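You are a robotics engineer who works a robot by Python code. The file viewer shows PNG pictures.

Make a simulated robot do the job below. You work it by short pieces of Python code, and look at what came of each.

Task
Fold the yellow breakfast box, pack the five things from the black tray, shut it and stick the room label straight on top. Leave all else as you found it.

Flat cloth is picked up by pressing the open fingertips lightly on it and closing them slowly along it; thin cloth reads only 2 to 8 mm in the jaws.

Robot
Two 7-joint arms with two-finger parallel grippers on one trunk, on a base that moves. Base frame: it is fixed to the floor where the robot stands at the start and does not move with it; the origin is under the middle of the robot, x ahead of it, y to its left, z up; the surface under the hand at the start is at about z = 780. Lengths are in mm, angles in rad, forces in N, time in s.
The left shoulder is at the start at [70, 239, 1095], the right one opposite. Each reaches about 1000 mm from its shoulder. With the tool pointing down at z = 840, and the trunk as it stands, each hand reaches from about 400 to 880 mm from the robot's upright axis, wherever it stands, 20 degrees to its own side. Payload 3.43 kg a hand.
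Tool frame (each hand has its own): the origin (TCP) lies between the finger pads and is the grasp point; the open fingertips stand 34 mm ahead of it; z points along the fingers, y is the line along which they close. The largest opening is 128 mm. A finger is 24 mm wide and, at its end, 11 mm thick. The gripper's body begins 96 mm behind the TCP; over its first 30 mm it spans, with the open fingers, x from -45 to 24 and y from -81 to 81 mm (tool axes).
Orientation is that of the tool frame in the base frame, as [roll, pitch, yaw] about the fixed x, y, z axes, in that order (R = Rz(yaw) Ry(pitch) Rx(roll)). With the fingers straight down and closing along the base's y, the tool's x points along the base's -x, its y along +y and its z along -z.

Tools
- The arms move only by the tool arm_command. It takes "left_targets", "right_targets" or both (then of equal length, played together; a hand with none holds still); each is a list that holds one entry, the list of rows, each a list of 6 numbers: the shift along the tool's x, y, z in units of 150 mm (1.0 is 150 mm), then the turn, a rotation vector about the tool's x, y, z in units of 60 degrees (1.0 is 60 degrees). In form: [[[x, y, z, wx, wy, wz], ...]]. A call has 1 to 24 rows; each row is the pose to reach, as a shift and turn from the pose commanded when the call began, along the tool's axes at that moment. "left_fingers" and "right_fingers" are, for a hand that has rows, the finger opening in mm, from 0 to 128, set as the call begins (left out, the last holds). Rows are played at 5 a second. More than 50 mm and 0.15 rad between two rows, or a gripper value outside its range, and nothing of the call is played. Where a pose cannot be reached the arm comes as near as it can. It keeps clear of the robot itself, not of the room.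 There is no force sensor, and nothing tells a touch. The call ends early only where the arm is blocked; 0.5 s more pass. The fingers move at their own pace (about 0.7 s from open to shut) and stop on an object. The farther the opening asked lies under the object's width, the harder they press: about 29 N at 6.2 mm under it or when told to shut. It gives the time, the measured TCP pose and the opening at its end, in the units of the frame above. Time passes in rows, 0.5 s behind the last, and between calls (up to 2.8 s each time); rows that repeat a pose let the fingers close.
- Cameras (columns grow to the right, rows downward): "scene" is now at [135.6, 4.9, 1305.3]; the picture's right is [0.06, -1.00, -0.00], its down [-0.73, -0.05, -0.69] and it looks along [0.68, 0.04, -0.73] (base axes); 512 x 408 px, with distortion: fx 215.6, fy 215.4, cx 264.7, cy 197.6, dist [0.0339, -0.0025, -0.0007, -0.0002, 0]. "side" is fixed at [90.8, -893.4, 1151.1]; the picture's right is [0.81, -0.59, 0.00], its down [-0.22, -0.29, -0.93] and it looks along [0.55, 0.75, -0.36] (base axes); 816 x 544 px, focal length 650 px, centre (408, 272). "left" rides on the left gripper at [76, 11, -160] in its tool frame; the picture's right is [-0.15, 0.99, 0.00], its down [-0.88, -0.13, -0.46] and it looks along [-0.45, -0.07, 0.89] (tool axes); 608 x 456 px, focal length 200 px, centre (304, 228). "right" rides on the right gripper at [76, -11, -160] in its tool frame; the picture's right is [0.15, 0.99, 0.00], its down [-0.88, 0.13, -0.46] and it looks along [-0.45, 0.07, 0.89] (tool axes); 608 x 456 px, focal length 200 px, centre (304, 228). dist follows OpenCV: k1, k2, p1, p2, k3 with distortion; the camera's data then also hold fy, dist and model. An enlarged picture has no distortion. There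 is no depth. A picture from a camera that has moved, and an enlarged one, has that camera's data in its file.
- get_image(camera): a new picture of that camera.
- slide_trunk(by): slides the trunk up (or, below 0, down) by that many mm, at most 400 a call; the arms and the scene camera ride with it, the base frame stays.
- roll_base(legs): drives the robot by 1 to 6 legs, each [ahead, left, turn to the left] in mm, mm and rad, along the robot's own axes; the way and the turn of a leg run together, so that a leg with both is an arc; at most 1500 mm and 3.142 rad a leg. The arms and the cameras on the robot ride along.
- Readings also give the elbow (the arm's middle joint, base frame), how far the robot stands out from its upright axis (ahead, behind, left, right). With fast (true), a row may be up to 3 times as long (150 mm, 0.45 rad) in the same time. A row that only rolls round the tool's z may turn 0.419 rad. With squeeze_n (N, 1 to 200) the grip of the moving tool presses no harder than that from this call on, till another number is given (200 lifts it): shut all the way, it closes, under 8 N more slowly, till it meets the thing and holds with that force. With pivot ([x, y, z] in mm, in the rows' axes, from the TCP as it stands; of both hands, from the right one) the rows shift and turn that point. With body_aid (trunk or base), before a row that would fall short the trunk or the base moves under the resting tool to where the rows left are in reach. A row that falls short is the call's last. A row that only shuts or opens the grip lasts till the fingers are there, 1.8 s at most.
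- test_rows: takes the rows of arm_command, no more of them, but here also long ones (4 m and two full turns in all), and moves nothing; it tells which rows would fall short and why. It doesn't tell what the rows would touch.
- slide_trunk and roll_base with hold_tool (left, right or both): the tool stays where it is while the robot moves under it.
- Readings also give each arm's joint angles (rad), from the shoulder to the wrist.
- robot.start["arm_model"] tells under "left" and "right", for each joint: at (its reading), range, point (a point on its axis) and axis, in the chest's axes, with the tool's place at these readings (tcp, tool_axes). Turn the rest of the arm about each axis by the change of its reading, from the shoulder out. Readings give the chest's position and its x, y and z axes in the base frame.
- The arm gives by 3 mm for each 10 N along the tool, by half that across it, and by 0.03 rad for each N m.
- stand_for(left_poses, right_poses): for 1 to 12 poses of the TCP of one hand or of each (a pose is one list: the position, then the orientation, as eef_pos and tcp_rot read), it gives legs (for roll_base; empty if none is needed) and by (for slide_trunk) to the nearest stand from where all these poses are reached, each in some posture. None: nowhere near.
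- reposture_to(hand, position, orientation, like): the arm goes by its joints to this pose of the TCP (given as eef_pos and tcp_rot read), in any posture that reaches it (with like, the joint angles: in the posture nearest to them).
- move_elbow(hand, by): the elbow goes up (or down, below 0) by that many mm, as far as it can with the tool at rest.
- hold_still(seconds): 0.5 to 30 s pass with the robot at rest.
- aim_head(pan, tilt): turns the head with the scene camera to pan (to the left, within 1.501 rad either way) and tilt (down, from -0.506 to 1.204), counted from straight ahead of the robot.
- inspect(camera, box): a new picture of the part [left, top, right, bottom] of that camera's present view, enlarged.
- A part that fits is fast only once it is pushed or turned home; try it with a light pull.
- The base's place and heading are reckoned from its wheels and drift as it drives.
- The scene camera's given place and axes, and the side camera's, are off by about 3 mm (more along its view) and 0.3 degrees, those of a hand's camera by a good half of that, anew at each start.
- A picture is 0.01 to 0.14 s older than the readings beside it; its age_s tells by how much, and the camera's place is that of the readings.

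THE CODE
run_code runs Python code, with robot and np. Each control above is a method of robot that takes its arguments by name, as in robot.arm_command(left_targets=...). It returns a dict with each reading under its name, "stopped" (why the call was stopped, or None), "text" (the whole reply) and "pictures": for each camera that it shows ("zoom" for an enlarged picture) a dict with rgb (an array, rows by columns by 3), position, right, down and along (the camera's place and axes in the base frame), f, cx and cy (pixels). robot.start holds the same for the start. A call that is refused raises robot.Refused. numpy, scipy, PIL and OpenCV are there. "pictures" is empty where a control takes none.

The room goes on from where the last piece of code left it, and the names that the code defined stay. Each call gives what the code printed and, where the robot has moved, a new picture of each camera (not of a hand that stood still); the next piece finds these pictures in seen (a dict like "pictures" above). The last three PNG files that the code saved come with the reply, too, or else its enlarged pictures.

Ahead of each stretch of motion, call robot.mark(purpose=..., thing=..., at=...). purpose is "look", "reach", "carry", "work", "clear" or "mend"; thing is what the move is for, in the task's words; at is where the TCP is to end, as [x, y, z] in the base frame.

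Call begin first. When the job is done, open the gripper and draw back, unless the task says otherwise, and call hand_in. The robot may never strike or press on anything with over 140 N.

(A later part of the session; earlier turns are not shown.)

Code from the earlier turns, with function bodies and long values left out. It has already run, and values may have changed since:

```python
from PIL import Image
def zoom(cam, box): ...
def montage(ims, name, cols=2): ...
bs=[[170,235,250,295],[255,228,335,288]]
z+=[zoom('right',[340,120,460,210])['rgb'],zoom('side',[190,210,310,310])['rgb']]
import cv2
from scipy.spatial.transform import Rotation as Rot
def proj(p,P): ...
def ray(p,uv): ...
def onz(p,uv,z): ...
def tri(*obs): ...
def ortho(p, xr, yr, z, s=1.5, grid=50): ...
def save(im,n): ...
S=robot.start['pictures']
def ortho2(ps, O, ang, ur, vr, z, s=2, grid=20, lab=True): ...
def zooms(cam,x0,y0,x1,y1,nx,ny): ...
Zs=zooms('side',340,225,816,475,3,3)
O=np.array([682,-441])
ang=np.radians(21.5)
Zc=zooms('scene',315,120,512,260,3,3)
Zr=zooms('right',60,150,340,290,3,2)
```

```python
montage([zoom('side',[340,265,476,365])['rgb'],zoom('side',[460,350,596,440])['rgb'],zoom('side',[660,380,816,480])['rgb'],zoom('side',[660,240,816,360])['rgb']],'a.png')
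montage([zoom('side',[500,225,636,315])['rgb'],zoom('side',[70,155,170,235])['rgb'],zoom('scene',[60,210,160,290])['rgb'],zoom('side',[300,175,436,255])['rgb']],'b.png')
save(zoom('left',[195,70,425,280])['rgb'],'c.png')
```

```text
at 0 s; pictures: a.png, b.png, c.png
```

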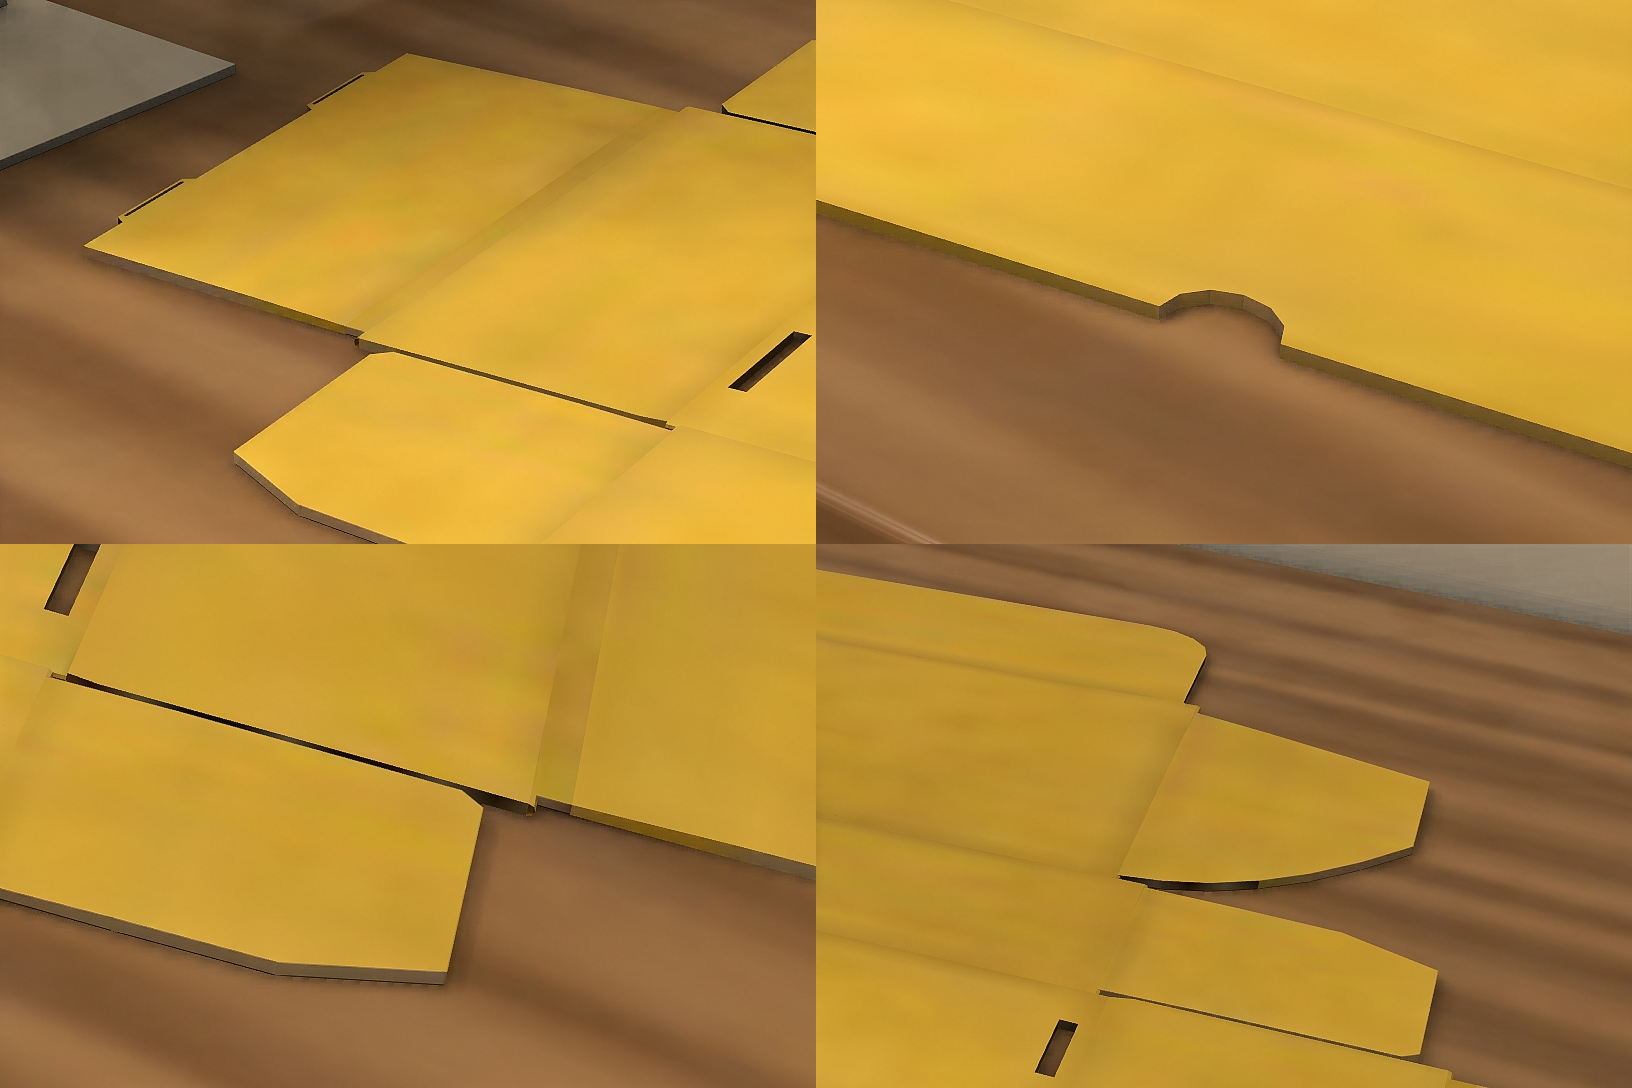

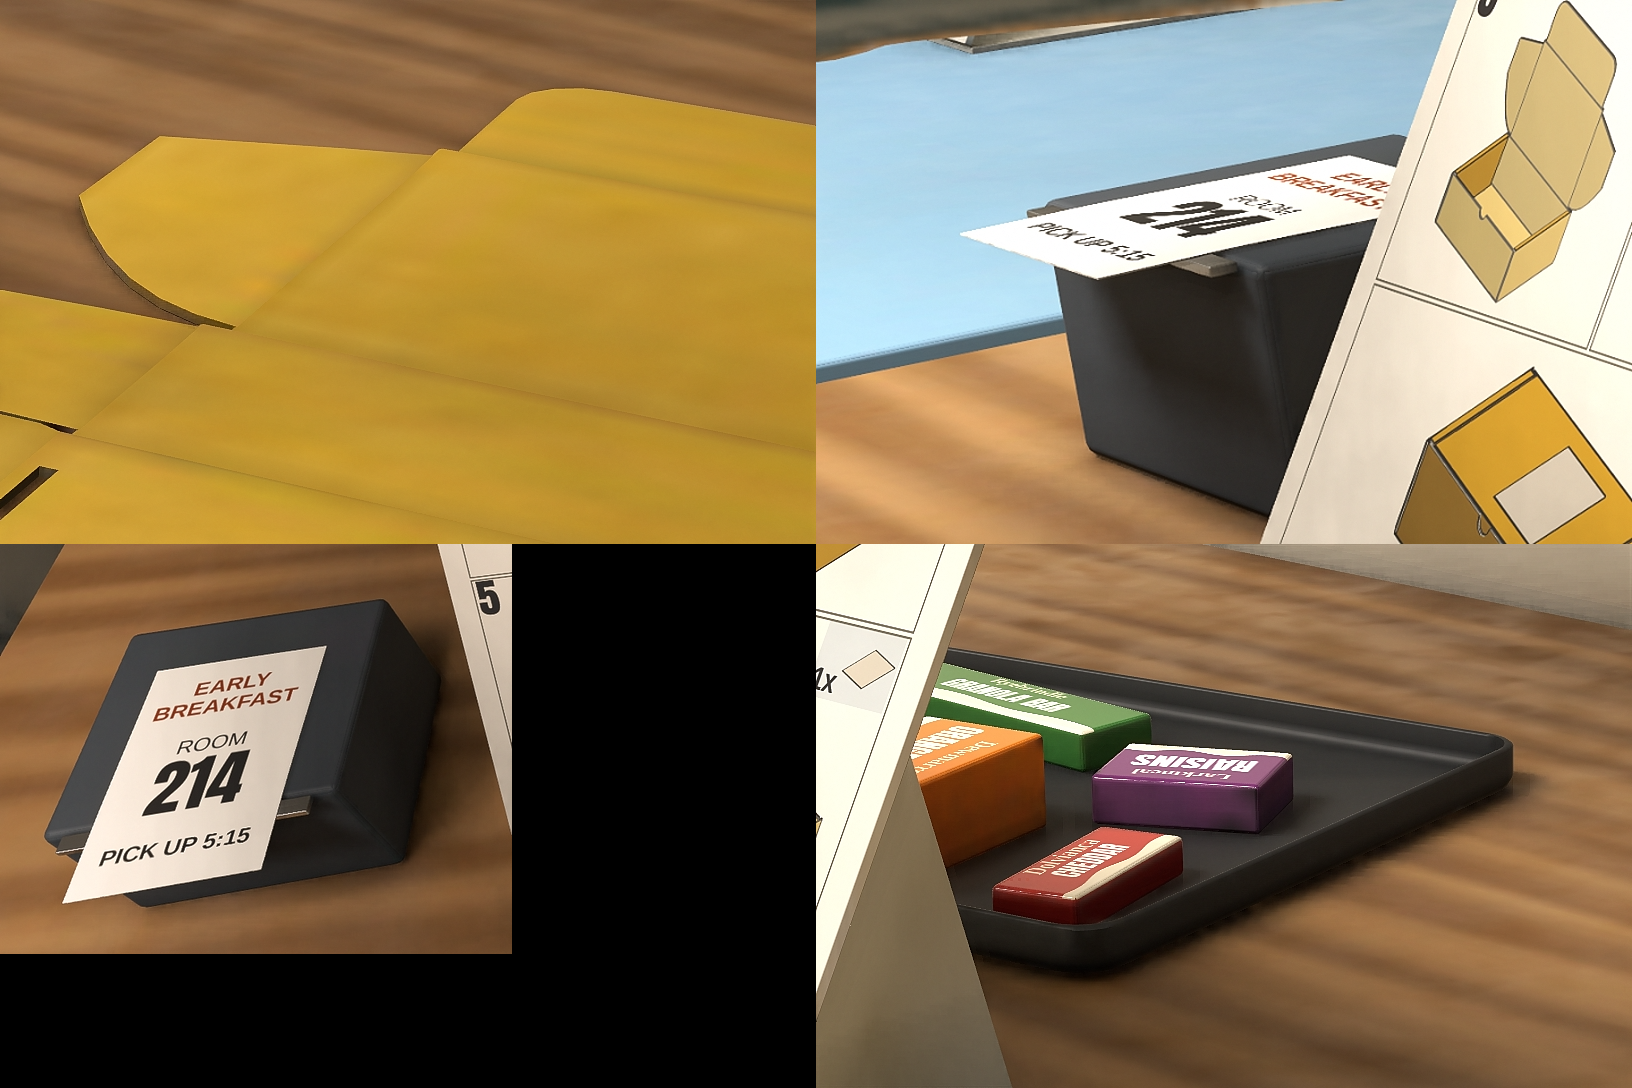

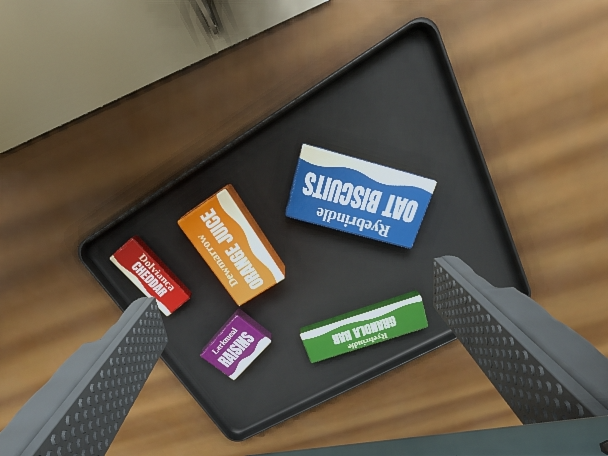

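```python
montage([zoom('scene',[340,150,400,200])['rgb'],zoom('scene',[415,150,475,200])['rgb'],zoom('scene',[145,105,195,150])['rgb'],zoom('scene',[195,105,245,150])['rgb']],'a.png')
montage([zoom('right',[180,175,280,250])['rgb'],zoom('right',[340,190,440,265])['rgb'],zoom('right',[490,300,608,400])['rgb'],zoom('scene',[340,30,512,200])['rgb']],'b.png')
sc=S['scene'];sd=S['side'];rc=S['right'];lc=S['left']
print('legs',onz(sc,(423,309),0),onz(sc,(474,291),0),onz(sc,(163,360),0),onz(sc,(84,366),0))
print('legs side',onz(sd,(126,527),0),onz(sd,(80,458),0),onz(sd,(325,413),0),onz(sd,(257,374),0))
print('base',[onz(rc,uv,z) for uv in [(335,100),(395,107)] for z in (200,300)])
print('sign top right',tri((sc,(340.5,142.5)),(rc,(383,307))))
print('sign bottom right',tri((sc,(337.5,262)),(rc,(342,143)),(sd,(274,316))))
print('sign bottom left',tri((sc,(167,289)),(rc,(573,125)),(sd,(121,247))))
for uv in [(0,343),(512,256),(114,139),(505,119)]: print(onz(sc,uv,780))
```

```text
legs [ 5.76281943e+02 -8.39584403e+02 -2.27373675e-13] [  698.82971176 -1169.05590411     0.        ] [262.96587006 502.35234543   0.        ] [225.43388399 860.07218349   0.        ]
legs side [272.53940162 512.24862534   0.        ] [238.63898246 865.61165847   0.        ] [903.37463762 654.60396721   0.        ] [ 831.2290096  1002.97854517    0.        ]
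base [array([ 275.51594198, -130.29910671,  200.        ]), array([ 287.04507597, -141.99063878,  300.        ]), array([262.80958852, 128.6865736 , 200.        ]), array([275.61497336,  90.98201618, 300.        ])]
sign top right (array([ 554.3, -134.2, 1042. ]), [2.9, 2.9])
sign bottom right (array([ 407.7, -167.3,  785.5]), [2.5, 3.5, 2.5])
sign bottom left (array([316.3, 246.1, 783.1]), [1.2, 2.5, 1.5])
[200.44140054 535.04444626 780.        ]
[ 462.24237283 -614.69922983  780.        ]
[941.64586946 720.00741317 780.        ]
[ 1220.2576818  -1084.23894234   780.        ]
at 0 s; pictures: a.png, b.png
```

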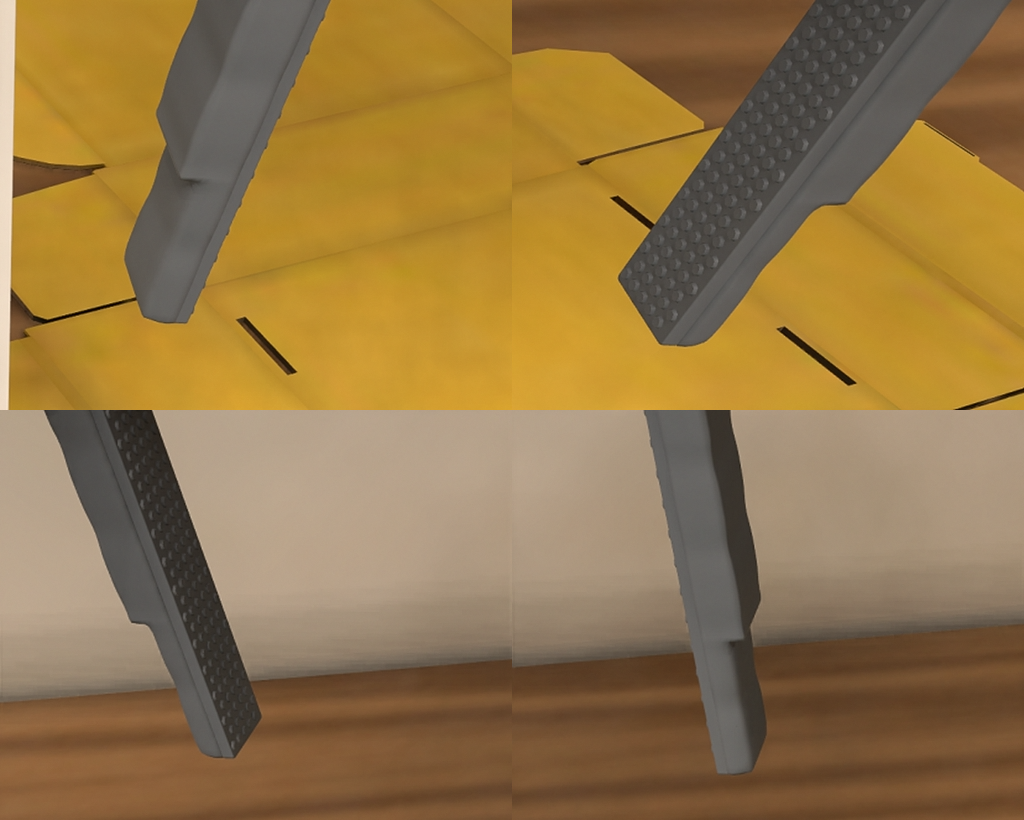

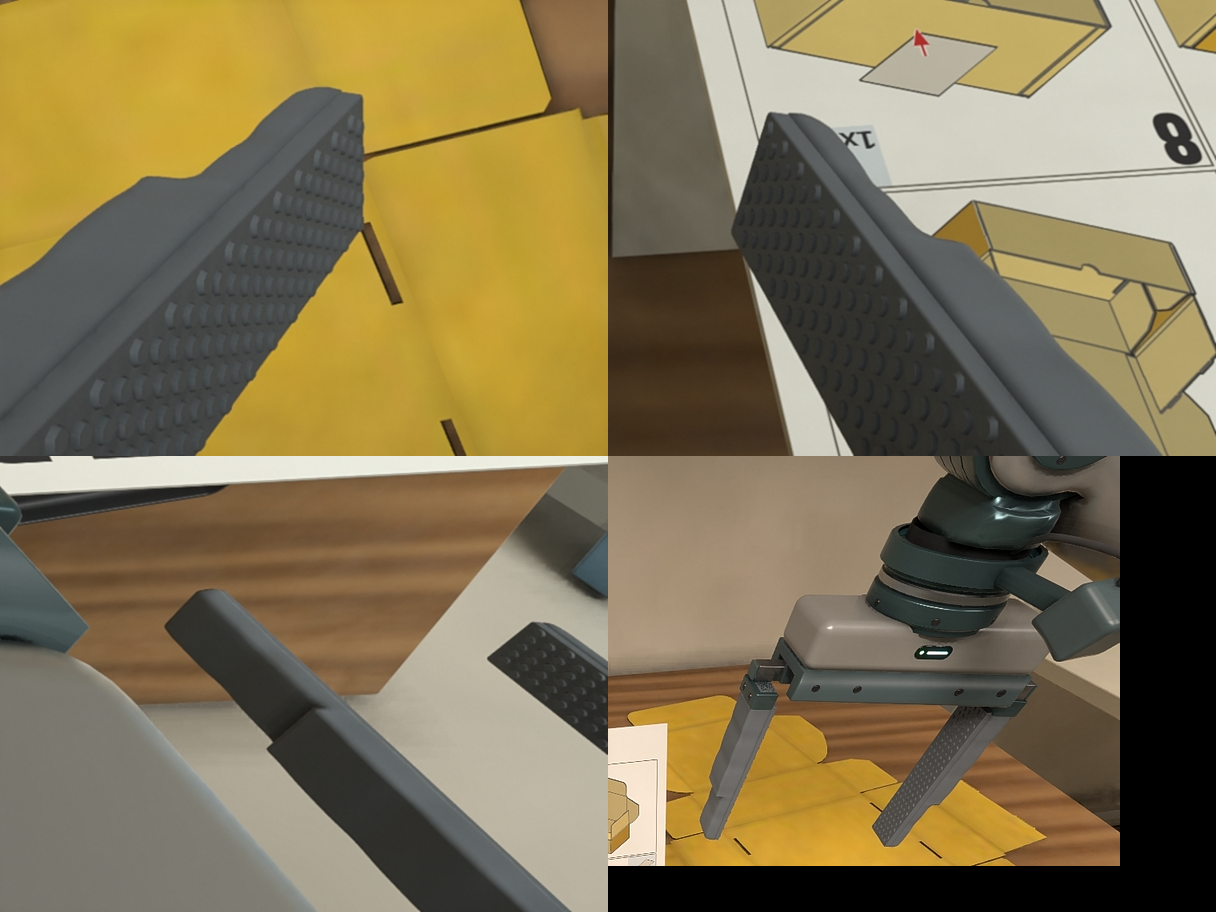

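```python
from scipy.optimize import least_squares
AM=robot.start['arm_model']
def rv(v): return Rot.from_rotvec(v).as_matrix()
def fk(h,q,chest=(np.zeros(3),np.eye(3))):
    m=AM[h]; R=np.eye(3); t=np.zeros(3); pts=[]
    for i in range(7):
        p=np.array(m['point'][i]); a=np.array(m['axis'][i]); a=a/np.linalg.norm(a)
        pts.append(R@p+t)
        Ri=rv(a*(q[i]-m['at'][i])); ti=p-Ri@p
        t=R@ti+t; R=R@Ri
    P=R@np.array(m['tcp'])+t; Rt=R@np.array(m['tool_axes']).T
    c,C=chest
    return C@P+c, C@Rt, np.array(pts)@C.T+c
def chest_of(r): return np.array(r['chest position']),np.array(r['chest axes']).T
r=robot.start
for h in ('left','right'):
    P,R,pts=fk(h,r[h+'_joint angles'],chest_of(r)); print(P,r[h+'_eef_pos']); print(pts.round())
# triangulate features of the blank
def pick(p,O,ang,u,v,z=782):
    ev=np.array([np.cos(ang),np.sin(ang)]); eu=np.array([np.sin(ang),-np.cos(ang)])
    xy=O+u*eu+v*ev
    return (p,proj(p,np.array([xy[0],xy[1],z])))
def px(c,r,u0=-320,v1=430): return u0+c/2, v1-r/2
feats={'slotLB':[(404,749),(414,751),(418.5,292)],'slotRF':[(884,988),(900,989),(899.5,530)],'FL':[(401,1199),(407,1200),(412,739)],'FR':[(894,1195),(909,1196),(908,736)],'earL':[(245,1164),(253,1165),(259,704)],'earR':[(1047,1158),(1067,1158),(1063,699)]}
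for k,(a,b,c) in feats.items():
    print(k,tri(pick(sd,O,ang,*px(*a)),pick(sc,O,ang,*px(*b)),pick(rc,O,ang,*px(*c,v1=200))), tri(pick(sd,O,ang,*px(*a)),pick(rc,O,ang,*px(*c,v1=200))))
```

```text
[ 647.89550286  236.7767401  1007.65327409] [651.5, 234.9, 1004.7]
[[  71.  164. 1094.]
 [  71.  240. 1094.]
 [ 176.  314. 1092.]
 [ 439.  461. 1100.]
 [ 524.  403. 1145.]
 [ 647.  237. 1244.]
 [ 647.  237. 1189.]]
[ 463.1028277  -233.17026965 1036.77893529] [467.0, -234.8, 1035.0]
[[  71. -162. 1094.]
 [  71. -239. 1094.]
 [ 160. -331. 1097.]
 [ 389. -526. 1120.]
 [ 433. -438. 1175.]
 [ 462. -233. 1273.]
 [ 463. -233. 1218.]]
slotLB (array([ 688. , -315.4,  785. ]), [1.7, 1.3, 2.4]) (array([ 686.6, -316.5,  786.2]), [1.8, 1.8])
slotRF (array([ 664.8, -580.7,  785.9]), [2.2, 0.6, 1.6]) (array([ 664.6, -580.7,  785.7]), [1.9, 1.9])
FL (array([ 480.5, -394.6,  783.7]), [1.7, 0.8, 2.3]) (array([ 480.3, -395.1,  784.4]), [1.9, 1.9])
FR (array([ 571.6, -622.7,  785.4]), [2.2, 0.6, 1.7]) (array([ 571.7, -622.6,  785. ]), [1.9, 1.9])
earL (array([ 468.3, -316.9,  783.9]), [2.3, 1.1, 2.9]) (array([ 467.9, -317.8,  785. ]), [2.5, 2.5])
earR (array([ 616.5, -686.9,  786.1]), [2.6, 1.2, 1.5]) (array([ 616.6, -686.7,  785.3]), [2.0, 2.0])
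at 0 s; pictures: none, as the robot has not moved
```

```python
class Fr:
    def __init__(s,O,ang,z=781.0):
        s.O=np.array([O[0],O[1],z],float); s.ang=ang
        s.R=np.array([[np.sin(ang),np.cos(ang),0],[-np.cos(ang),np.sin(ang),0],[0,0,1]])
    def p(s,u,v=None,w=None):
        a=np.array(u if v is None else [u,v,w],float); return s.O+a@s.R.T
    def inv(s,P): return (np.asarray(P,float)-s.O)@s.R
    def shift(s,du,dv,da=0): return Fr(s.p(du,dv,0),s.ang+np.radians(da),s.O[2])
B0=Fr((676.4,-448.5),np.radians(21.86))
U,V,W=np.eye(3)
def rot(ax,deg): ax=np.array(ax,float); return rv(ax/np.linalg.norm(ax)*np.radians(deg))
def TR(x,z=-W):
    z=np.array(z,float);z/=np.linalg.norm(z); x=np.array(x,float); x=x-z*(x@z); x/=np.linalg.norm(x)
    return np.stack([x,np.cross(z,x),z],1)
def tp(F,pt,R,off=(0,0,34)):
    # pose with the tool point off (tool axes) at pt (frame F), R in frame F
    Rw=F.R@R; return (F.p(pt)-Rw@np.array(off,float),Rw)
def chest_at(x,y,hd,z):
    C=rv([0,0,hd]); return np.array([x,y,z])+C@np.array([8.7,2,0]),C
def jac(h,q,ch):
    m=AM[h]; R=np.eye(3); t=np.zeros(3); ps=[];ax=[]
    for i in range(7):
        p=np.array(m['point'][i]); a=np.array(m['axis'][i]); a=a/np.linalg.norm(a)
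        ps.append(R@p+t); ax.append(R@a)
        Ri=rv(a*(q[i]-m['at'][i])); t=R@(p-Ri@p)+t; R=R@Ri
    c,C=ch; P=C@(R@np.array(m['tcp'])+t)+c; Rt=C@R@np.array(m['tool_axes']).T
    ps=np.array(ps)@C.T+c; ax=np.array(ax)@C.T
    return P,Rt,np.vstack([np.cross(ax,P-ps).T/300,ax.T]),ps
def ik(h,pose,q0,ch,it=60):
    q=np.array(q0,float); lo,hi=np.array(AM[h]['range']).T
    for k in range(it):
        P,R,J,ps=jac(h,q,ch)
        e=np.r_[(pose[0]-P)/300,Rot.from_matrix(pose[1]@R.T).as_rotvec()]
        if np.linalg.norm(e)<2e-4: break
        if np.linalg.norm(e)>0.2: e*=0.2/np.linalg.norm(e)
        w=np.ones(7)
        for _ in range(3):
            Jw=J*w; dq=w*(Jw.T@np.linalg.solve(Jw@Jw.T+1e-4*np.eye(6),e))
            bad=((q+dq>hi-0.03)&(dq>0))|((q+dq<lo+0.03)&(dq<0))
            if not (bad&(w>0.5)).any(): break
            w[bad]=0.01
        q=np.clip(q+dq,lo,hi)
    P,R,J,ps=jac(h,q,ch)
    return q,np.linalg.norm(pose[0]-P)+300*np.linalg.norm(Rot.from_matrix(pose[1]@R.T).as_rotvec()),ps
np.set_printoptions(suppress=True,precision=2,linewidth=160)
B1=B0.shift(90,0)
for dz in (100,200):
    c=B1.p(0,-600,0); ch=chest_at(c[0],c[1],B1.ang,1094+dz)
    print('dz',dz)
    for name,h,pose in [('hold camlow','left',tp(B1,(-20,0,3),rot(V,-35)@TR(-U))),('hold camup','left',tp(B1,(-20,0,3),rot(V,-35)@TR(U))),
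        ('lift camR','right',tp(B1,(35,-143,0),TR(U))),('lift camL','right',tp(B1,(35,-143,0),TR(-U))),
        ('liftL','left',tp(B1,(-273,0,0),TR(-V))),('liftR','right',tp(B1,(273,0,0),TR(-V))),('far','right',tp(B1,(0,300,0),TR(U))),
        ('holdR camlow','right',tp(B1,(20,0,3),rot(V,35)@TR(U))),('holdR camup','right',tp(B1,(20,0,3),rot(V,35)@TR(-U)))]:
        q,e,ps=ik(h,pose,robot.start[h+'_joint angles'],ch)
        print(name,q,round(e,1),'elbow',B1.inv(ps[3]).round(),'wrist',B1.inv(ps[5]).round())
print('sign',B1.inv([[554,-134,1042],[408,-167,785],[316,246,783],[463,285,1042],[597,-122,783]]))
```

```text
dz 100
hold camlow [ 0.96  0.55 -1.16  1.68  1.41 -1.16 -0.63] 0.0 elbow [-441. -207.  206.] wrist [-175.    0.  224.]
hold camup [ 0.89  0.52 -1.05  1.68  1.36 -1.24  2.49] 0.0 elbow [-432. -216.  184.] wrist [-175.    0.  224.]
lift camR [ 1.52  0.34 -1.94  2.06 -1.8   1.25 -2.95] 0.0 elbow [ 353. -113.  383.] wrist [  35. -143.  270.]
lift camL [ 1.12  0.39 -1.46  2.06 -1.97  1.7   0.05] 0.1 elbow [ 372. -157.  240.] wrist [  35. -143.  270.]
liftL [ 1.08  0.78 -1.25  1.75  1.23 -1.6   0.91] 0.1 elbow [-520. -231.  271.] wrist [-273.   -0.  270.]
liftR [ 1.1   0.79 -1.27  1.74 -1.9   1.59 -2.24] 0.0 elbow [ 519. -232.  275.] wrist [273.  -0. 270.]
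far [ 1.62  0.04 -2.25  1.12 -1.68  0.75 -3.  ] 287.8 elbow [230. -96. 416.] wrist [ 13.  97. 243.]
holdR camlow [ 1.83  0.3  -2.57  1.81 -2.15 -0.07 -2.67] 72.5 elbow [ 348. -119.  494.] wrist [159. -39. 225.]
holdR camup [ 0.97  0.57 -1.18  1.68 -1.71  1.15 -0.64] 0.0 elbow [ 442. -207.  211.] wrist [175.   0. 224.]
dz 200
hold camlow [ 0.86  0.51 -1.24  1.51  1.39 -1.02 -0.78] 0.0 elbow [-425. -223.  271.] wrist [-175.    0.  224.]
hold camup [ 0.76  0.47 -1.07  1.51  1.3  -1.13  2.33] 0.0 elbow [-412. -241.  241.] wrist [-175.    0.  224.]
lift camR [ 1.39  0.3  -2.07  1.92 -1.95  1.13 -2.95] 0.0 elbow [ 335. -117.  425.] wrist [  35. -143.  270.]
lift camL [ 0.93  0.39 -1.48  1.92 -2.18  1.62 -0.08] 0.0 elbow [ 369. -196.  272.] wrist [  35. -143.  270.]
liftL [ 0.96  0.73 -1.3   1.61  1.12 -1.44  0.85] 0.0 elbow [-503. -241.  327.] wrist [-273.   -0.  270.]
liftR [ 0.98  0.74 -1.32  1.61 -2.01  1.43 -2.29] 0.0 elbow [ 502. -241.  332.] wrist [273.  -0. 270.]
far [ 1.48  0.01 -2.31  1.02 -1.77  0.65 -3.  ] 287.6 elbow [ 218. -101.  455.] wrist [ 20.  89. 257.]
holdR camlow [ 1.62  0.28 -2.57  1.64 -2.07 -0.08 -2.84] 57.0 elbow [ 337. -108.  508.] wrist [162. -34. 228.]
holdR camup [ 0.83  0.51 -1.19  1.52 -1.77  1.05 -0.8 ] 0.0 elbow [ 420. -229.  263.] wrist [175.   0. 224.]
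sign [[-427.46    3.5   261.  ]
 [-451.2  -144.29    4.  ]
 [-868.75  -75.9     2.  ]
 [-850.22   75.06  261.  ]
 [-422.59   47.88    2.  ]]
at 0 s; pictures: none, as the robot has not moved
```

```python
montage([zoom('right',[0,0,300,225])['rgb'],zoom('right',[0,180,200,456])['rgb'],zoom('scene',[412,60,512,200])['rgb'],zoom('left',[0,280,200,456])['rgb']],'a.png')
save(ortho(rc,(-600,1200),(-1800,600),0,0.5,200),'b.png')
```

```text
at 0 s; pictures: a.png, b.png
```

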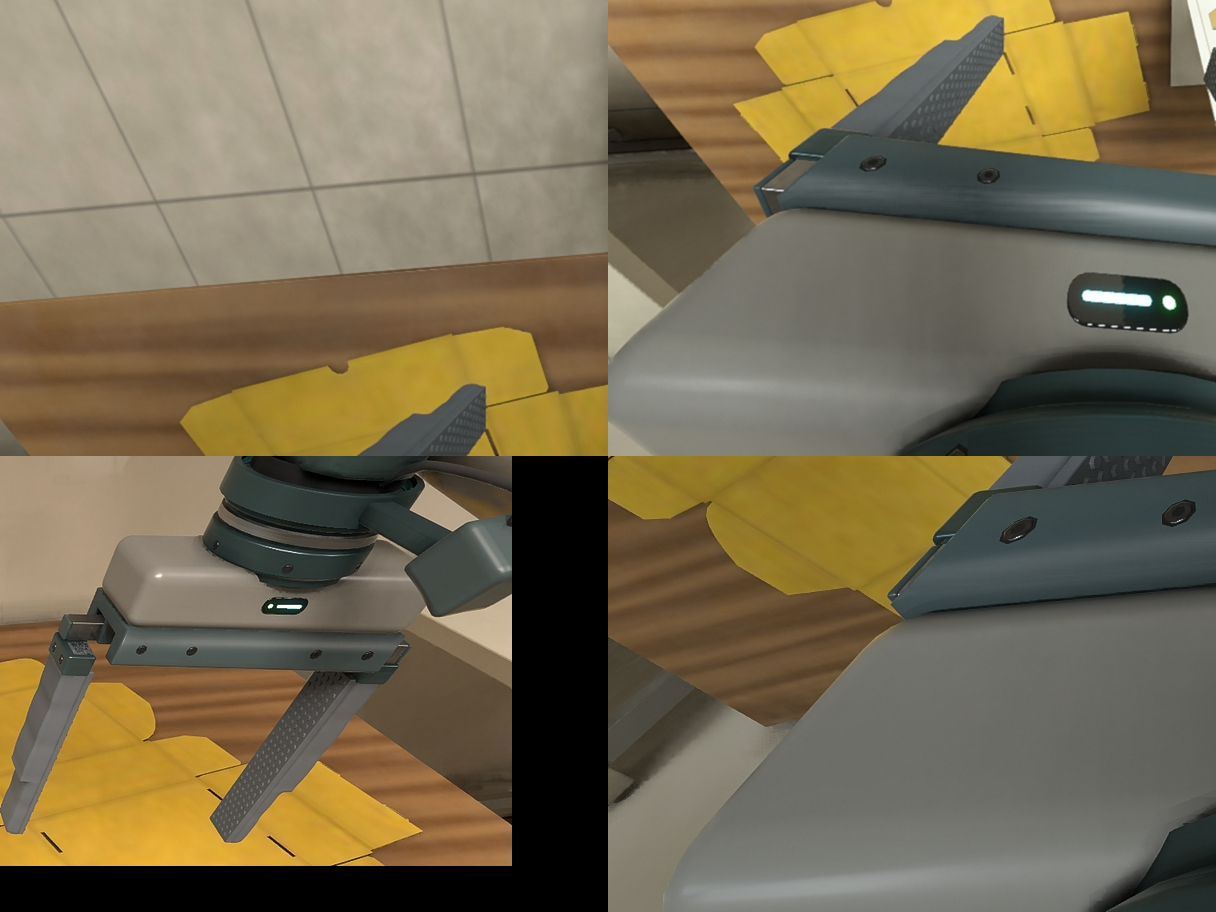

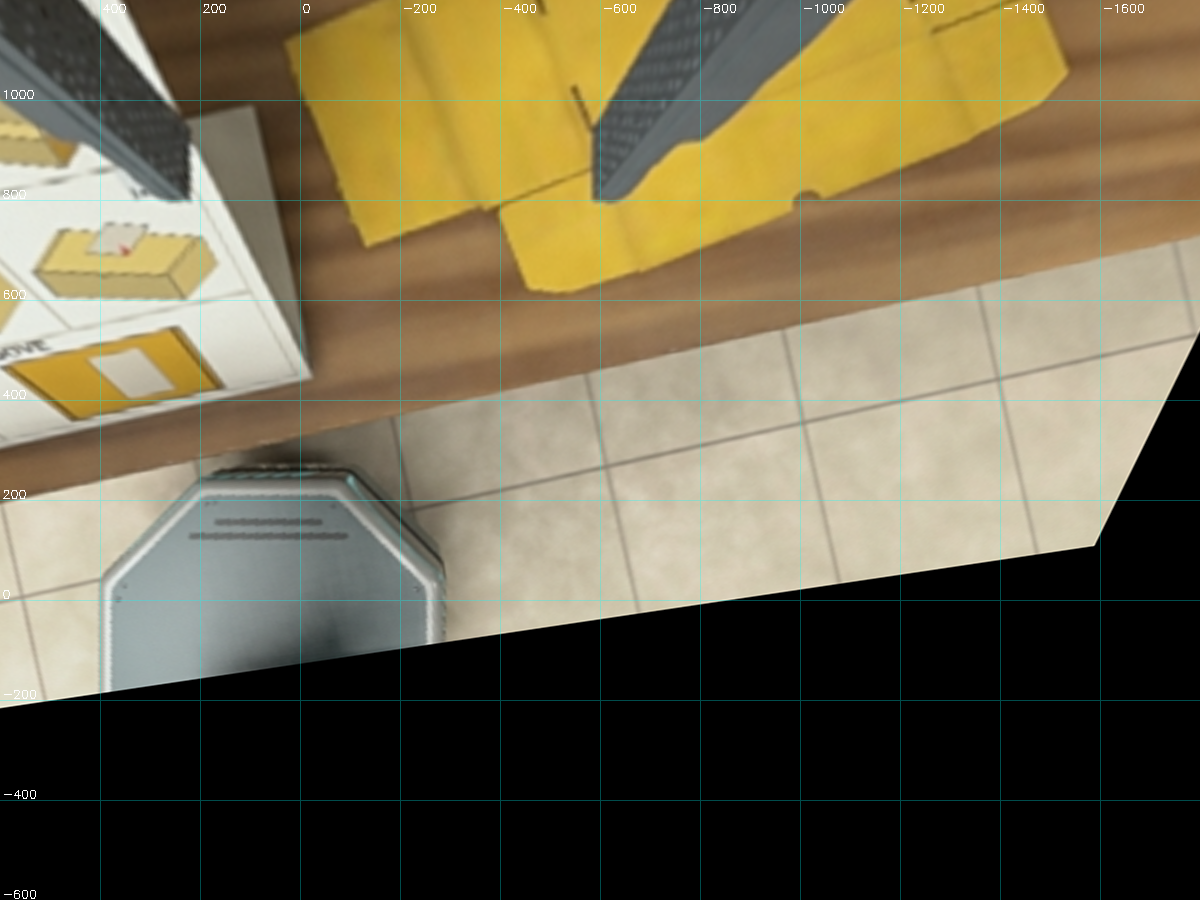

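```python
last=robot.start
CMD={}
def meas(h,r=None):
    r=r or last
    return (np.array(r[h+'_eef_pos'],float),Rot.from_euler('xyz',r[h+'_tcp_rot']).as_matrix())
def sync(hs=('left','right')):
    for h in hs: CMD[h]=meas(h)
def drive_to(x,y,hd,**kw):
    global last
    x0,y0,h0=last['robot x, y, heading']; th=hd-h0
    d=rv([0,0,-(h0+th/2)])@np.array([x-x0,y-y0,0])/np.sinc(th/2/np.pi)
    last=robot.roll_base(legs=[[float(d[0]),float(d[1]),float(th)]],**kw); 
    print(last['stopped'],last['robot x, y, heading'],last['stands out']); sync()
c=B1.p(-20,-600,0)
robot.mark(purpose='reach',thing='yellow breakfast box',at=[float(x) for x in B0.p(-20,0,340)])
last=robot.slide_trunk(by=150)
print(last['stopped'],last['left_eef_pos'])
drive_to(c[0],c[1],B1.ang)
last=robot.aim_head(pan=0.0,tilt=0.9)
print(last['text'])
```

```text
None [651.5, 235.6, 1154.8]
None [138.4, -702.4, 0.353] [709.0, 299.0, 547.0, 607.0]
time_s: 7.8
left_eef_pos: [663.0, -261.0, 1154.4]
left_tcp_rot: [-3.14, -0.003, -2.786]
left_opening: 128.3
left_joint angles: [1.552, 0.607, -1.112, 1.548, 1.539, -2.018, 0.93]
left_elbow: [386.0, -124.2, 1247.7]
right_eef_pos: [655.7, -764.8, 1186.1]
right_tcp_rot: [-3.14, -0.002, -2.786]
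right_opening: 128.4
right_joint angles: [1.604, 0.798, -1.042, 2.142, -1.23, 2.014, -1.712]
right_elbow: [682.9, -1063.4, 1269.6]
trunk travel left (down, up): [-722.0, 218.0]
robot x, y, heading: [138.4, -702.6, 0.353]
stands out: [710.0, 299.0, 546.0, 608.0]
chest position: [140.1, -706.5, 1241.2]
chest axes: [[0.9372, 0.3487, -0.0043], [-0.3487, 0.9372, 0.0002], [0.0041, 0.0014, 1.0]]
head pan, tilt: [0.002, 0.899]
at 8 s; pictures: scene, right, left, side
```

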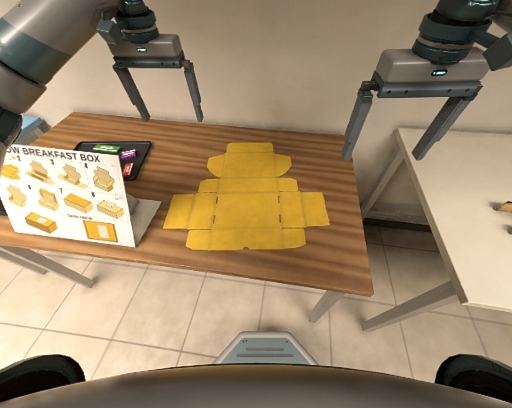

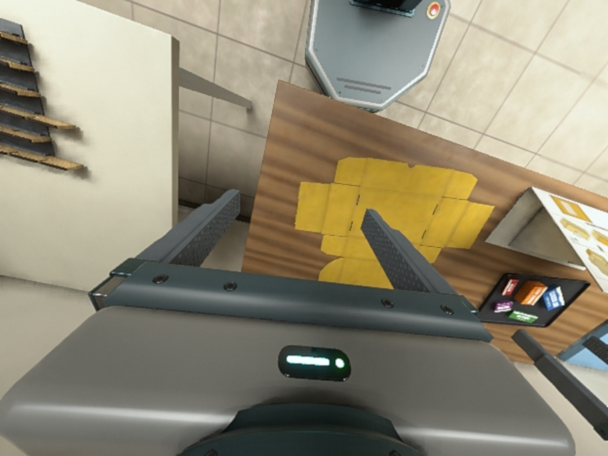

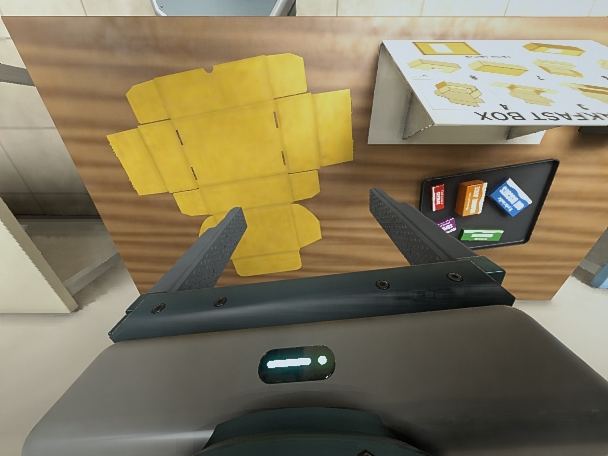

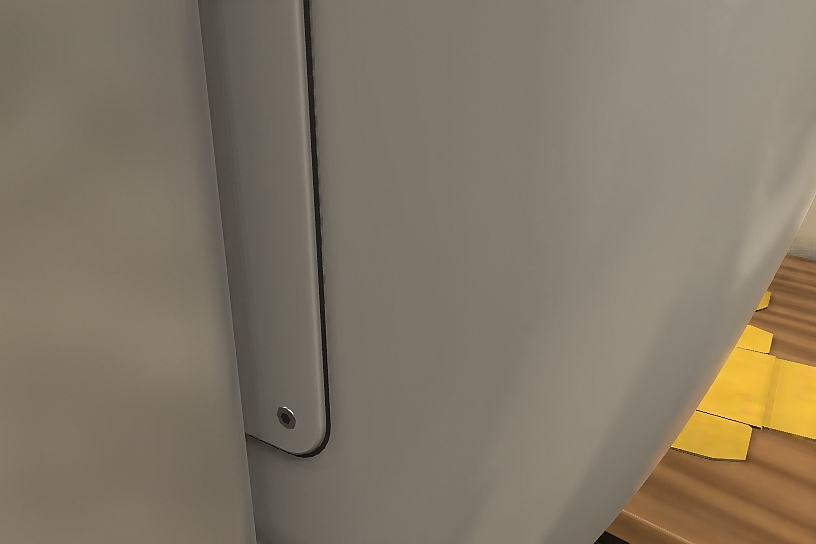

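```python
def orth(ps,F,ur,vr,w,s=2,grid=20): return ortho2(ps,F.O[:2],F.ang,ur,vr,F.O[2]+w,s,grid)
Zc=zooms('scene',155,135,340,256,2,2); Zl=zooms('left',95,45,365,285,2,2); Zr=zooms('right',285,150,505,290,2,2)
save(orth(Zc,B0,(-320,320),(-190,430),3),'a.png')
save(orth(Zl,B0,(-320,320),(-190,430),3),'b.png')
save(orth(Zr,B0,(-320,320),(-190,430),3),'c.png')
```

```text
at 8 s; pictures: a.png, b.png, c.png
```

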